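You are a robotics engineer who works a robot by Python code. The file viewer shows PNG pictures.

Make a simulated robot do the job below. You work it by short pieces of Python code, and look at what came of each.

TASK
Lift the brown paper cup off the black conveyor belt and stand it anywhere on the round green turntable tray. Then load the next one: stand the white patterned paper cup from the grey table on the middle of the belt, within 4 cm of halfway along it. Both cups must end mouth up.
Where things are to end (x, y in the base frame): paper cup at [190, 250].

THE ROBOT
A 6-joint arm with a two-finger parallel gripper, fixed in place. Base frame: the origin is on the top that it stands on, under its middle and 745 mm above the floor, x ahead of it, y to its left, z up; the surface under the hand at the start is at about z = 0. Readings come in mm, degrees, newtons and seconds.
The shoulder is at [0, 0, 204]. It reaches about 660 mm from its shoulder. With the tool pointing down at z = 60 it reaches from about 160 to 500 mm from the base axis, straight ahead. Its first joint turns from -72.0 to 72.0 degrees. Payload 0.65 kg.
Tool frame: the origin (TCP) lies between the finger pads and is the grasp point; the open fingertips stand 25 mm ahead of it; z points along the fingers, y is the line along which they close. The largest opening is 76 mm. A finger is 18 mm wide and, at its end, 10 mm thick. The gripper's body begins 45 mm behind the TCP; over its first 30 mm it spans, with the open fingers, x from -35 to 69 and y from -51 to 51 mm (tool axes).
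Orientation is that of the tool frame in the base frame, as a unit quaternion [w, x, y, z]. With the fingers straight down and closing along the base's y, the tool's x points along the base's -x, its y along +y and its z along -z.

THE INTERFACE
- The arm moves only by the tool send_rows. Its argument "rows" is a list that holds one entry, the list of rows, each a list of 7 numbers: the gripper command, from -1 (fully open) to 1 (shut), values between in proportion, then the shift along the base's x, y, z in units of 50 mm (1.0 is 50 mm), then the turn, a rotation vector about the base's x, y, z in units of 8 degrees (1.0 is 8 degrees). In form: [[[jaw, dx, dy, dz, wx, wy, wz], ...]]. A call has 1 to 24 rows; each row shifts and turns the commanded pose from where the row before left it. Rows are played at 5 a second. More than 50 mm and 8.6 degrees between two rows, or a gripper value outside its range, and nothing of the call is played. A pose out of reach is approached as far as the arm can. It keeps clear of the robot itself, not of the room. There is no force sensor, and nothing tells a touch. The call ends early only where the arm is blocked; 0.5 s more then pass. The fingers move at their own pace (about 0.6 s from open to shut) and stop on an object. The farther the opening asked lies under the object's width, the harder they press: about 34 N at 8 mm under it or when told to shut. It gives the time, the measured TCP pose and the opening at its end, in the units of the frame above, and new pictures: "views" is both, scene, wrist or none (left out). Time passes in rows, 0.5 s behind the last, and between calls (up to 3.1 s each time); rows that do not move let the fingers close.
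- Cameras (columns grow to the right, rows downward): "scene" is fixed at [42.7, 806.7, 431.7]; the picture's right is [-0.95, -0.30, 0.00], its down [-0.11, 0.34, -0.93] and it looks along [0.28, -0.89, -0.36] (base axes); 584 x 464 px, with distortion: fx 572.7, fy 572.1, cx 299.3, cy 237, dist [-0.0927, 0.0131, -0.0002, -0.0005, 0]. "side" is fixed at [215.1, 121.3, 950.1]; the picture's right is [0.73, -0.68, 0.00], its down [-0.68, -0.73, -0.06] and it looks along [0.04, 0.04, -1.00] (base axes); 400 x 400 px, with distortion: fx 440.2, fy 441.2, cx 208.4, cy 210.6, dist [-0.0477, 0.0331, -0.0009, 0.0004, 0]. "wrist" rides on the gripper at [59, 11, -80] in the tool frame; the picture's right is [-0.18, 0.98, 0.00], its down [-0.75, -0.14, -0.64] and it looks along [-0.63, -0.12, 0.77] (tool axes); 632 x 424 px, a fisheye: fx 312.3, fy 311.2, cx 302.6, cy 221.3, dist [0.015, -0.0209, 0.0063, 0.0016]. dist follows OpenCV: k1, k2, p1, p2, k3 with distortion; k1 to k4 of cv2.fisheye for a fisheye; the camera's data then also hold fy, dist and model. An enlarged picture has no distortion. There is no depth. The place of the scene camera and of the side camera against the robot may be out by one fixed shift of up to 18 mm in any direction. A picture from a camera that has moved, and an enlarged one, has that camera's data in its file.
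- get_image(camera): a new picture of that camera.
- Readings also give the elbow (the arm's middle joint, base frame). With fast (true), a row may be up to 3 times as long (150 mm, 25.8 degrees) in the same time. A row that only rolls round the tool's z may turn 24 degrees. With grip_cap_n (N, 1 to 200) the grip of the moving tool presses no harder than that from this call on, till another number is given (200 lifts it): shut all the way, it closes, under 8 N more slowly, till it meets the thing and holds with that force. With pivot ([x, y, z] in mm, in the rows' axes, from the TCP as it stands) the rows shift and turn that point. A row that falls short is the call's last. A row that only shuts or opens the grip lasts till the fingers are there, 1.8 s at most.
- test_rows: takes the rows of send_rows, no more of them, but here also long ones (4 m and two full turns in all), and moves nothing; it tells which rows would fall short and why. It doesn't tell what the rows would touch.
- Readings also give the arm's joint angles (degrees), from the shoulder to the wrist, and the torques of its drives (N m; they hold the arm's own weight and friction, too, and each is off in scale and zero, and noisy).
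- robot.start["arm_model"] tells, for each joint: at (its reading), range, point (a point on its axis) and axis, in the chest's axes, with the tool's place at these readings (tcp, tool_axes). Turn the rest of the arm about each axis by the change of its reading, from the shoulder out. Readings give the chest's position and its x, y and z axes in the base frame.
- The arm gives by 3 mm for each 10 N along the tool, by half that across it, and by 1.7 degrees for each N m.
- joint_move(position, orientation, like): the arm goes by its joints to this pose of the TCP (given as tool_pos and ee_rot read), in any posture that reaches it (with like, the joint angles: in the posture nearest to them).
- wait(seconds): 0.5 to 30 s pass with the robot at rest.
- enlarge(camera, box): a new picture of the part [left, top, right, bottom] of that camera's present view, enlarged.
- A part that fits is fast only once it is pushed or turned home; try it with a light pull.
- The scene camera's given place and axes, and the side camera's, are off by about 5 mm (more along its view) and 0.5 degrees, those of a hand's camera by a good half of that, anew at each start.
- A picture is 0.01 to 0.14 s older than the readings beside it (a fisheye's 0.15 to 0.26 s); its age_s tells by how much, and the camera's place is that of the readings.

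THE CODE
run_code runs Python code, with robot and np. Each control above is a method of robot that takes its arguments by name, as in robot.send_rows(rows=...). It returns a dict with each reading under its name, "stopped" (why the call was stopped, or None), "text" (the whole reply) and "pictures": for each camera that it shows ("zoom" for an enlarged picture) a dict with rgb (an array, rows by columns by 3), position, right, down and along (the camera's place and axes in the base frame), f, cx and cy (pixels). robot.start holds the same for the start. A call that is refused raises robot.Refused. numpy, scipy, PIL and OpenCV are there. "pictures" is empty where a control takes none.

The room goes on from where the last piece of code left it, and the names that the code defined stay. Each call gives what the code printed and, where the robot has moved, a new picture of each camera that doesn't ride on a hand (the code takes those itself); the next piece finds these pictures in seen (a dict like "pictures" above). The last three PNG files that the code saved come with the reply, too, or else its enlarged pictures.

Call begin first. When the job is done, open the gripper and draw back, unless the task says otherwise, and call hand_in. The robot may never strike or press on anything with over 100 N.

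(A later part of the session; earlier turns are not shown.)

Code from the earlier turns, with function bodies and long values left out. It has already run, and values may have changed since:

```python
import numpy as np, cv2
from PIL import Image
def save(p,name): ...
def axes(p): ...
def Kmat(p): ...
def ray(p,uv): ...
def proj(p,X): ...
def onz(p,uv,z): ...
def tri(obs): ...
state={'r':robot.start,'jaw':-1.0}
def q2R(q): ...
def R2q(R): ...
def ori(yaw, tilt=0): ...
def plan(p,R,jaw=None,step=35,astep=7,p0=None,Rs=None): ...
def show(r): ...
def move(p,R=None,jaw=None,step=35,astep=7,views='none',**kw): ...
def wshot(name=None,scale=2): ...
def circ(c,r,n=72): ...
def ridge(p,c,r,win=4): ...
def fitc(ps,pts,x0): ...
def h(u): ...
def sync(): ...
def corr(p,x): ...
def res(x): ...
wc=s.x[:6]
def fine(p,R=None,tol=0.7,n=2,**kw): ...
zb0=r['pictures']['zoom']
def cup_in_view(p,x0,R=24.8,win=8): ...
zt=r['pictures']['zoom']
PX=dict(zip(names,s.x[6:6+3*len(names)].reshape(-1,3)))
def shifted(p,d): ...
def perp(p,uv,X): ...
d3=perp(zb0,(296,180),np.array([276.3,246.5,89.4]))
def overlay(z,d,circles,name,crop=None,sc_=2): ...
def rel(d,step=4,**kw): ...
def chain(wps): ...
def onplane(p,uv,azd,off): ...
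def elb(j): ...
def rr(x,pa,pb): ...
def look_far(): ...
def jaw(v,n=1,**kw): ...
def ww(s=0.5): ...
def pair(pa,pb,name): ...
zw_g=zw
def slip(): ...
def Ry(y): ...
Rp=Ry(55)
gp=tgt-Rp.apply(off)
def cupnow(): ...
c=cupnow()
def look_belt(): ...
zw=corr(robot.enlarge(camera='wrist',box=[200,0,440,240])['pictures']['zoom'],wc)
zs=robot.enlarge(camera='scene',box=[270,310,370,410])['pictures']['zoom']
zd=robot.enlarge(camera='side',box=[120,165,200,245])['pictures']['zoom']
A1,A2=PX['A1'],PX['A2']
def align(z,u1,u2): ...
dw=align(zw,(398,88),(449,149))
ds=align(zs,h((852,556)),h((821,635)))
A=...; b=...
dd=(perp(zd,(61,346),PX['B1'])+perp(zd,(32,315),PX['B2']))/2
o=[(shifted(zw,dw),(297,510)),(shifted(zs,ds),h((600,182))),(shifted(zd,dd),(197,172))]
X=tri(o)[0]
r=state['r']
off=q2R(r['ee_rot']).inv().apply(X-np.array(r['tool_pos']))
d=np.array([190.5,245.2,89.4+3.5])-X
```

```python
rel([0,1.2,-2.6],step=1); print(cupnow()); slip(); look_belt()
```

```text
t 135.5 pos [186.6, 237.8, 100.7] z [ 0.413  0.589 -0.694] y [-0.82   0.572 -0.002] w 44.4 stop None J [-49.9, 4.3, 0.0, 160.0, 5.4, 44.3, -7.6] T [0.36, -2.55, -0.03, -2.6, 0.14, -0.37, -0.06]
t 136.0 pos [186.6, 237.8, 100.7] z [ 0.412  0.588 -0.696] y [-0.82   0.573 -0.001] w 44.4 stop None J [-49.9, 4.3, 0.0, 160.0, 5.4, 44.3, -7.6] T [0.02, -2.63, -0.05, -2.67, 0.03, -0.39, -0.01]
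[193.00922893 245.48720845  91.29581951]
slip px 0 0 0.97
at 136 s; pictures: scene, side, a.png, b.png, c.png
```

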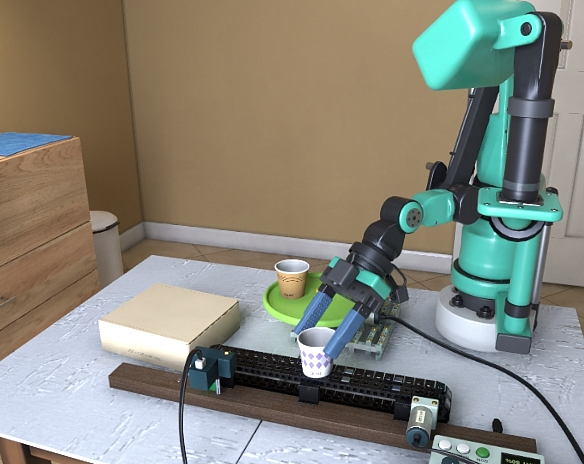

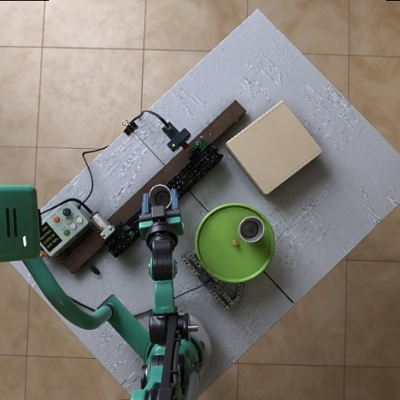

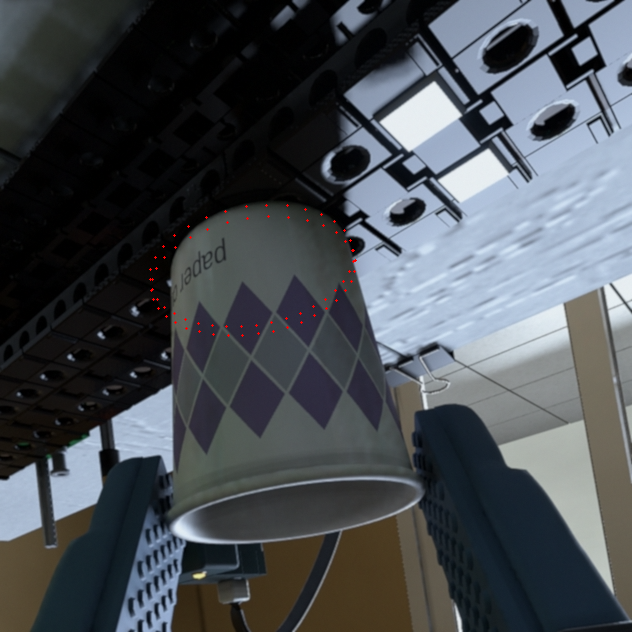

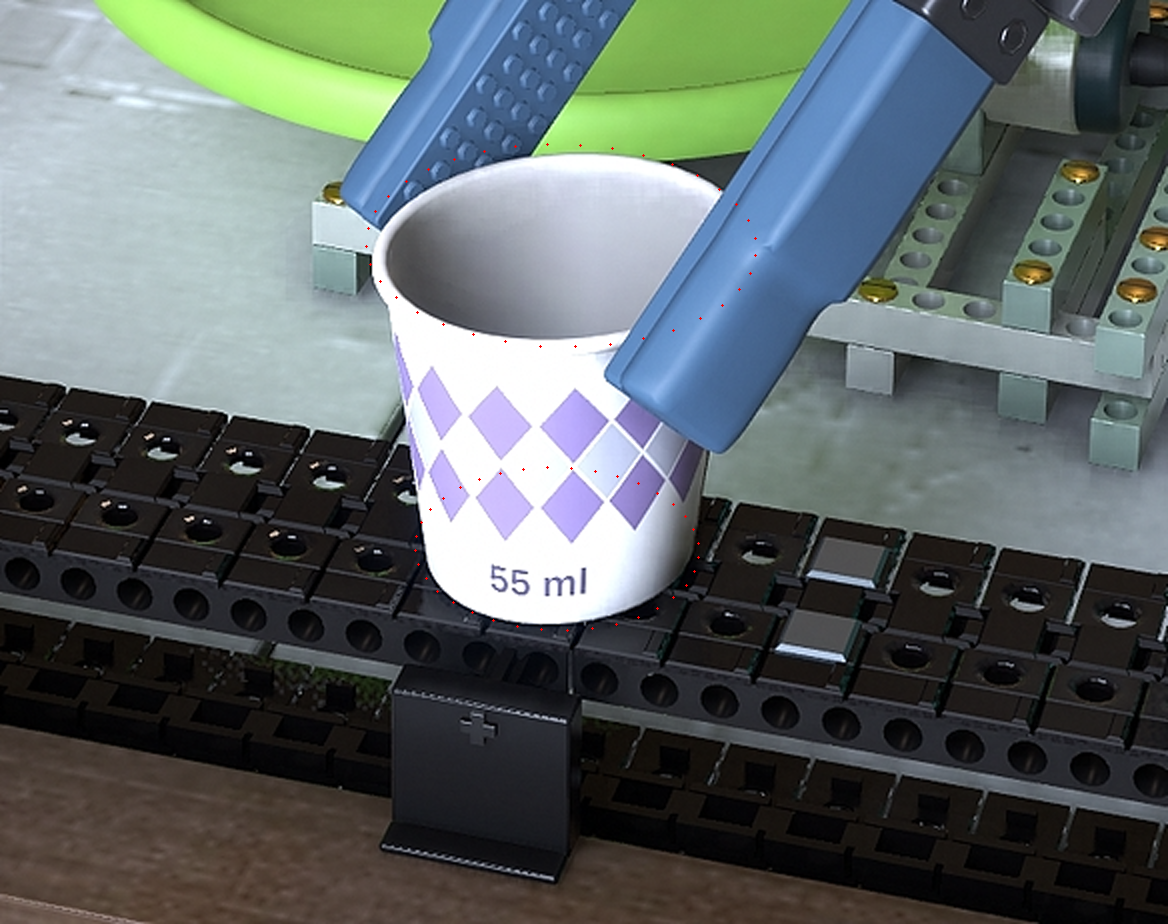

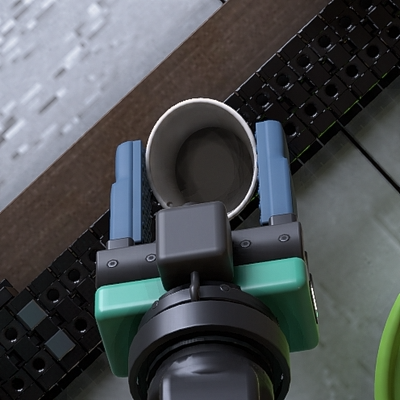

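```python
def slipv():
    z=robot.enlarge(camera='wrist',box=[220,30,420,230])['pictures']['zoom']
    def f(im):
        im=im.astype(np.float32); return (im[...,2]-im[...,1])/(im.sum(2)+30)
    T=f(zw_g['rgb'])[210:420,170:400]; m=cv2.matchTemplate(f(z['rgb']),T,cv2.TM_CCOEFF_NORMED); _,v,_,l=cv2.minMaxLoc(m)
    print('slip px',l[0]-170,l[1]-210,round(v,2)); return abs(l[0]-170)+abs(l[1]-210)
for i in range(4):
    rel([0,0,-1.0],step=1); print(cupnow())
    if slipv()>=2: break
look_belt()
```

```text
t 136.3 pos [186.6, 237.8, 100.7] z [ 0.412  0.588 -0.696] y [-0.82   0.573 -0.001] w 44.4 stop None J [-49.9, 4.3, 0.0, 160.0, 5.4, 44.3, -7.6] T [0.02, -2.61, -0.07, -2.72, 0.07, -0.37, -0.02]
t 136.8 pos [186.6, 237.8, 100.7] z [ 0.412  0.588 -0.696] y [-0.82   0.573 -0.001] w 44.4 stop None J [-49.9, 4.3, 0.0, 160.0, 5.4, 44.3, -7.6] T [0.01, -2.61, 0.0, -2.72, 0.06, -0.39, -0.01]
[193.00922893 245.48720845  91.29581951]
slip px 0 0 0.97
t 137.3 pos [185.1, 237.9, 99.0] z [ 0.413  0.589 -0.694] y [-0.82   0.572 -0.002] w 44.7 stop None J [-50.0, 5.2, 0.0, 161.2, 5.2, 44.2, -7.4] T [-0.4, -2.25, -0.05, -2.15, 0.11, -0.05, 0.02]
t 137.8 pos [185.0, 237.9, 98.9] z [ 0.413  0.589 -0.694] y [-0.82   0.572 -0.002] w 44.7 stop None J [-50.0, 5.2, 0.0, 161.3, 5.2, 44.2, -7.4] T [-0.34, -2.5, -0.04, -2.39, 0.16, -0.01, -0.01]
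[191.42727817 245.60174054  89.52005928]
slip px 2 12 0.97
at 138 s; pictures: scene, side, a.png, b.png, c.png
```

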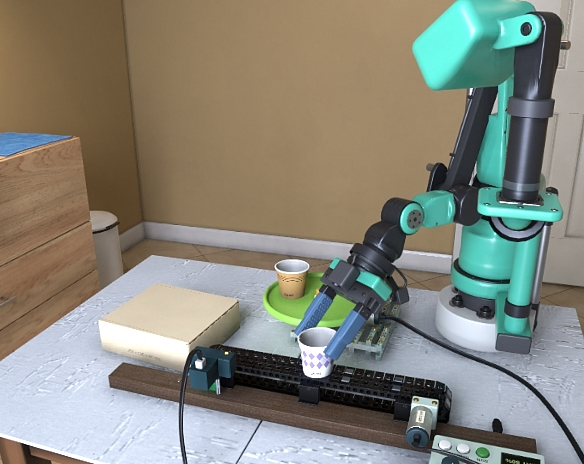

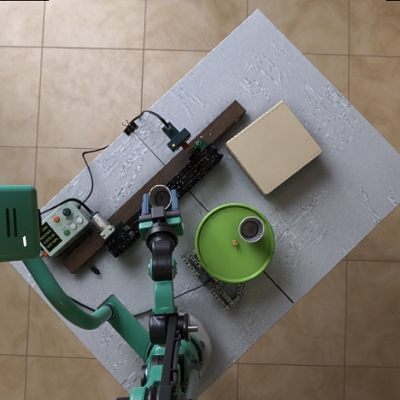

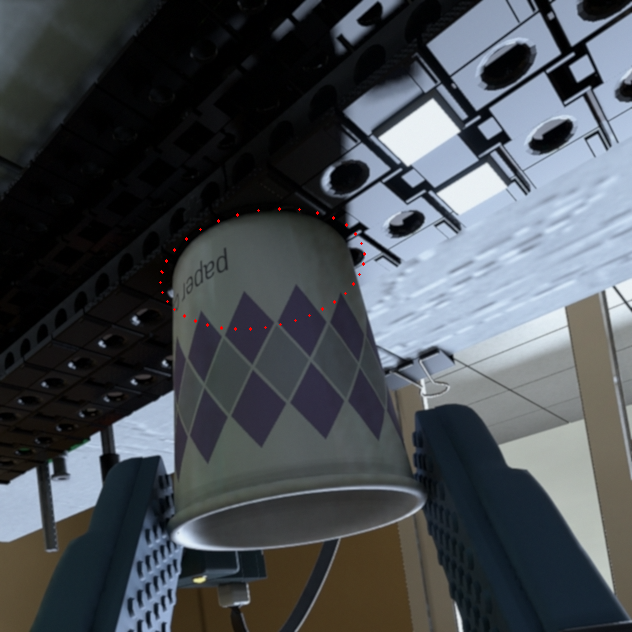

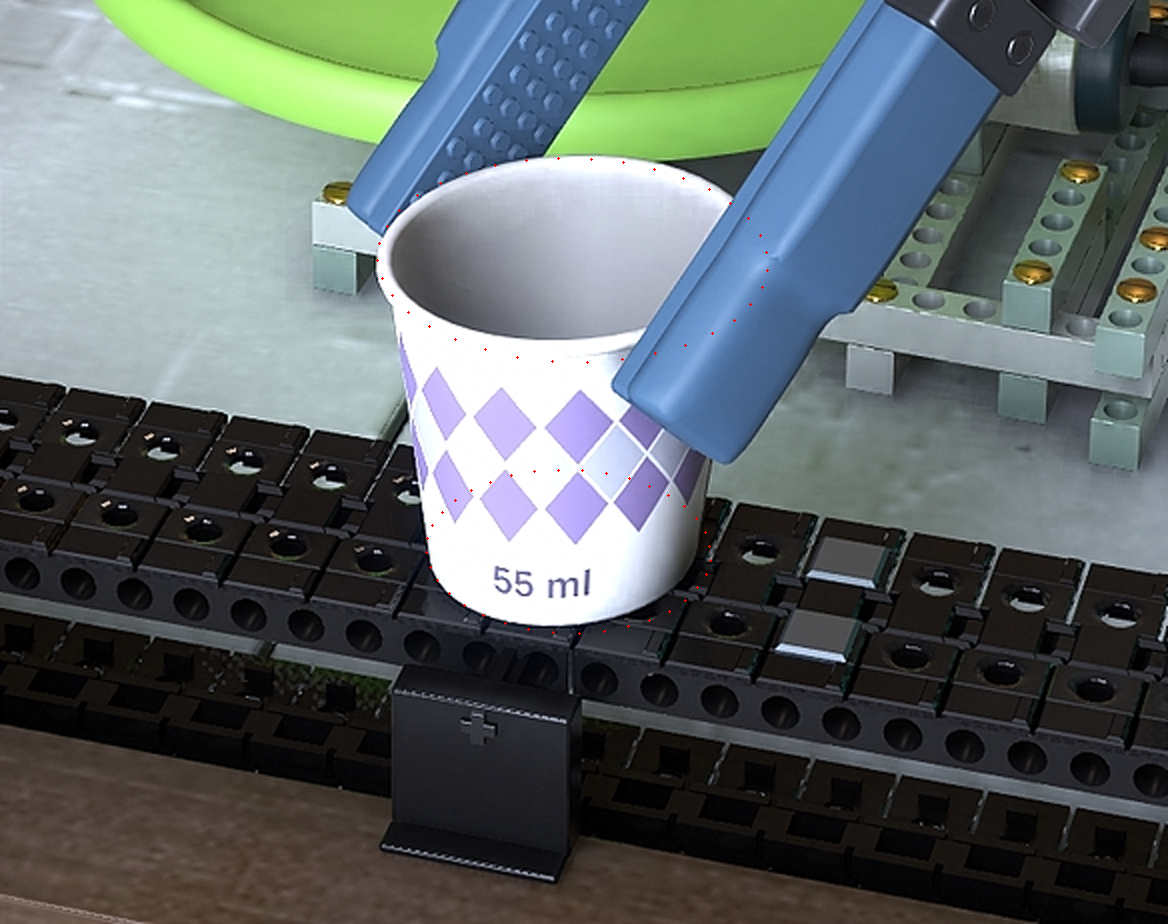

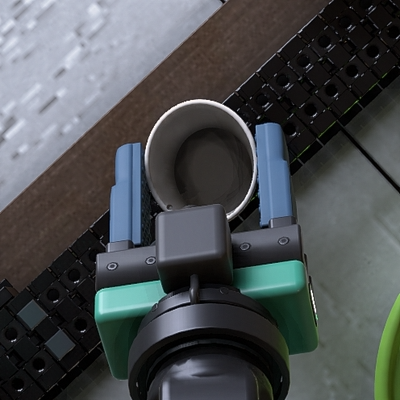

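```python
r=robot.send_rows(rows=[[[-0.4,0,0,0,0,0,0],[-0.6,0,0,0,0,0,0],[-1,0,0,0,0,0,0],[-1,0,0,0,0,0,0]]]); show(r); state['jaw']=-1.0; state['r']=r
assert r['gripper_width']>68
rel([0,0,35],step=8); rel([0,0,55],step=15)
z=robot.enlarge(camera='scene',box=[200,240,460,440])['pictures']['zoom'];save(z,'b.png')
```

```text
t 139.4 pos [184.9, 237.9, 98.8] z [ 0.413  0.589 -0.694] y [-0.82   0.572 -0.002] w 75.7 stop None J [-50.0, 5.2, 0.0, 161.3, 5.2, 44.2, -7.4] T [0.05, -2.67, -0.05, -2.59, 0.04, -0.39, -0.02]
t 140.7 pos [183.9, 238.5, 133.4] z [ 0.411  0.589 -0.696] y [-0.821  0.571 -0.002] w 75.7 stop None J [-50.2, -14.8, 0.0, 138.0, 5.0, 44.3, -7.0] T [-0.24, -1.42, 0.01, -3.49, -0.02, -0.46, 0.01]
t 141.2 pos [184.0, 238.6, 133.2] z [ 0.412  0.591 -0.694] y [-0.82   0.572 -0.   ] w 75.7 stop None J [-50.2, -14.6, 0.0, 138.2, 5.0, 44.2, -7.1] T [0.07, -1.83, -0.1, -3.66, 0.04, -0.4, -0.02]
t 142.4 pos [185.0, 238.3, 189.7] z [ 0.411  0.589 -0.696] y [-0.821  0.571 -0.002] w 75.7 stop None J [-50.4, -31.4, 0.0, 110.5, 4.8, 44.3, -6.7] T [0.29, -1.15, -0.04, -4.39, 0.09, -0.45, -0.05]
t 142.9 pos [185.1, 238.4, 189.4] z [ 0.412  0.589 -0.696] y [-0.82   0.572 -0.001] w 75.7 stop None J [-50.4, -31.4, 0.0, 110.6, 4.8, 44.2, -6.7] T [-0.04, -1.23, -0.04, -4.5, 0.04, -0.4, -0.02]
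at 143 s; pictures: scene, side, b.png
```

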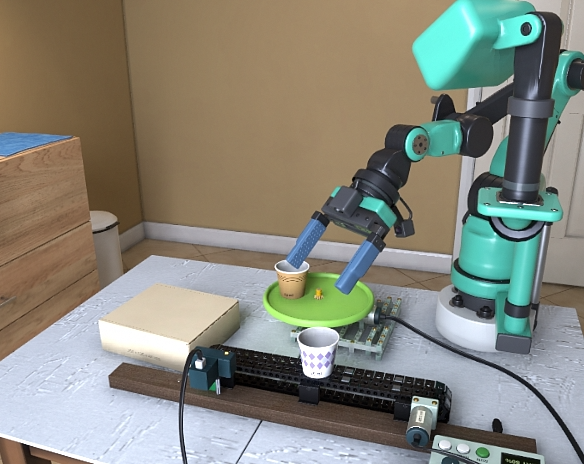

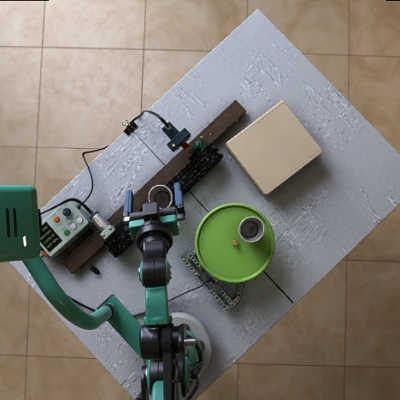

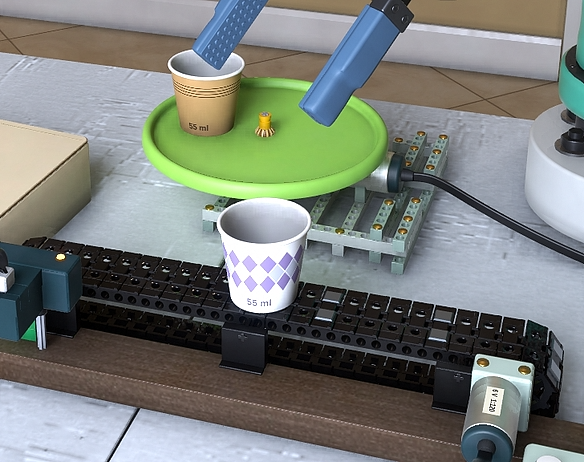

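```python
sync(); move([250,180,260],ori(36,20),step=25,astep=5); move([240,0,310],ori(0,0),step=30,astep=6)
ww(15)
zs=robot.enlarge(camera='scene',box=[200,240,460,440])['pictures']['zoom'];save(zs,'a.png')
zd=robot.enlarge(camera='side',box=[90,130,290,300])['pictures']['zoom'];save(zd,'b.png')
z1=robot.enlarge(camera='side',box=[128,165,193,230])['pictures']['zoom']
z2=robot.enlarge(camera='side',box=[220,197,285,262])['pictures']['zoom']
z3=robot.enlarge(camera='side',box=[30,190,120,280])['pictures']['zoom']
Image.fromarray(np.hstack([z1['rgb'],z2['rgb'],z3['rgb']])).save('c.png')
for z,x0 in ((z1,[192,245.5,89.5]),(z2,[280,78.5,97.7])):
    q=shifted(z,dd); u=ridge(q,x0,24.5,win=14); Q=onz(q,u,x0[2])
    e=cv2.fitEllipse(Q[:,:2].astype(np.float32)); print(len(u),np.round(e[0],1),np.round(e[1],1))
```

```text
t 144.8 pos [249.8, 182.4, 259.5] z [ 0.279  0.206 -0.938] y [-0.588  0.809  0.003] w 75.7 stop None J [-36.1, -13.7, 0.0, 85.6, 0.0, 69.7, 0.2] T [-0.46, -3.18, 0.0, -4.31, -0.08, -0.27, 0.01]
t 146.7 pos [237.9, -0.7, 306.8] z [ 0.    -0.002 -1.   ] y [ 0.     1.    -0.002] w 75.7 stop None J [0.1, -13.9, 0.0, 68.0, -0.1, 90.0, 0.0] T [-0.51, -2.0, -0.07, -4.34, -0.09, 0.04, 0.01]
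wait t 161.7 w 75.7
72 [191.1 247. ] [45.6 48.9]
72 [278.9  79.9] [46.9 49.1]
at 162 s; pictures: scene, side, a.png, b.png, c.png
```

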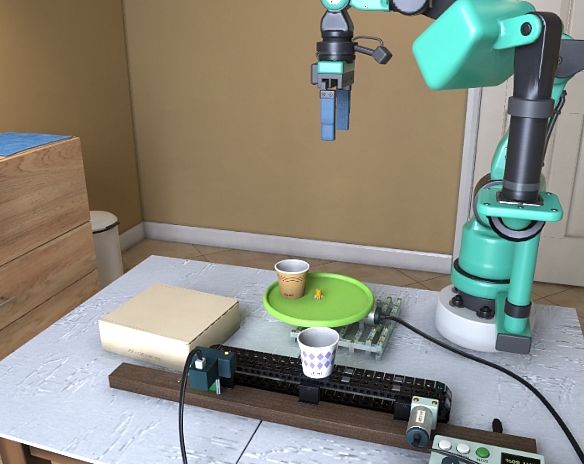

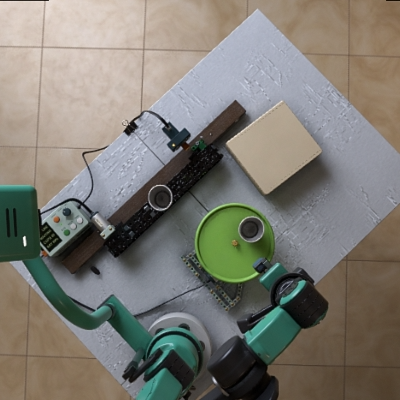

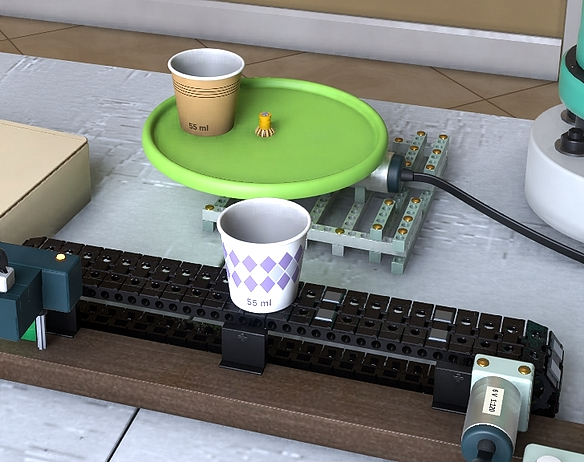

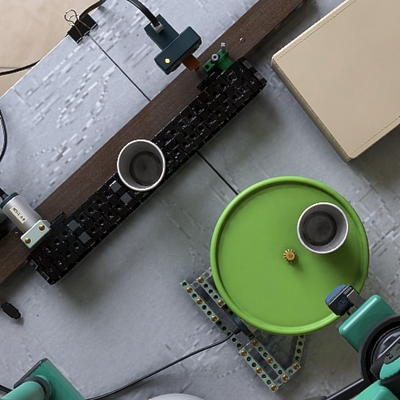

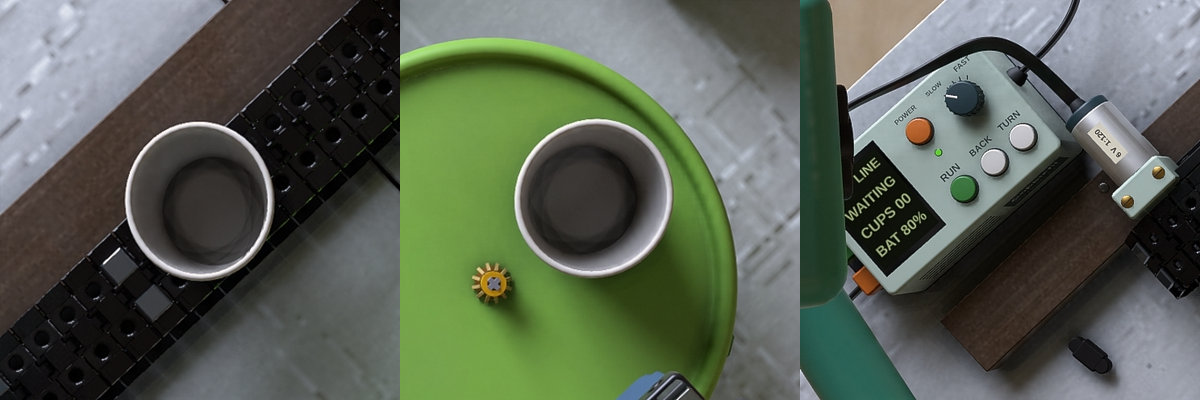

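Request:
hand_in()

```text
Handed in.
```

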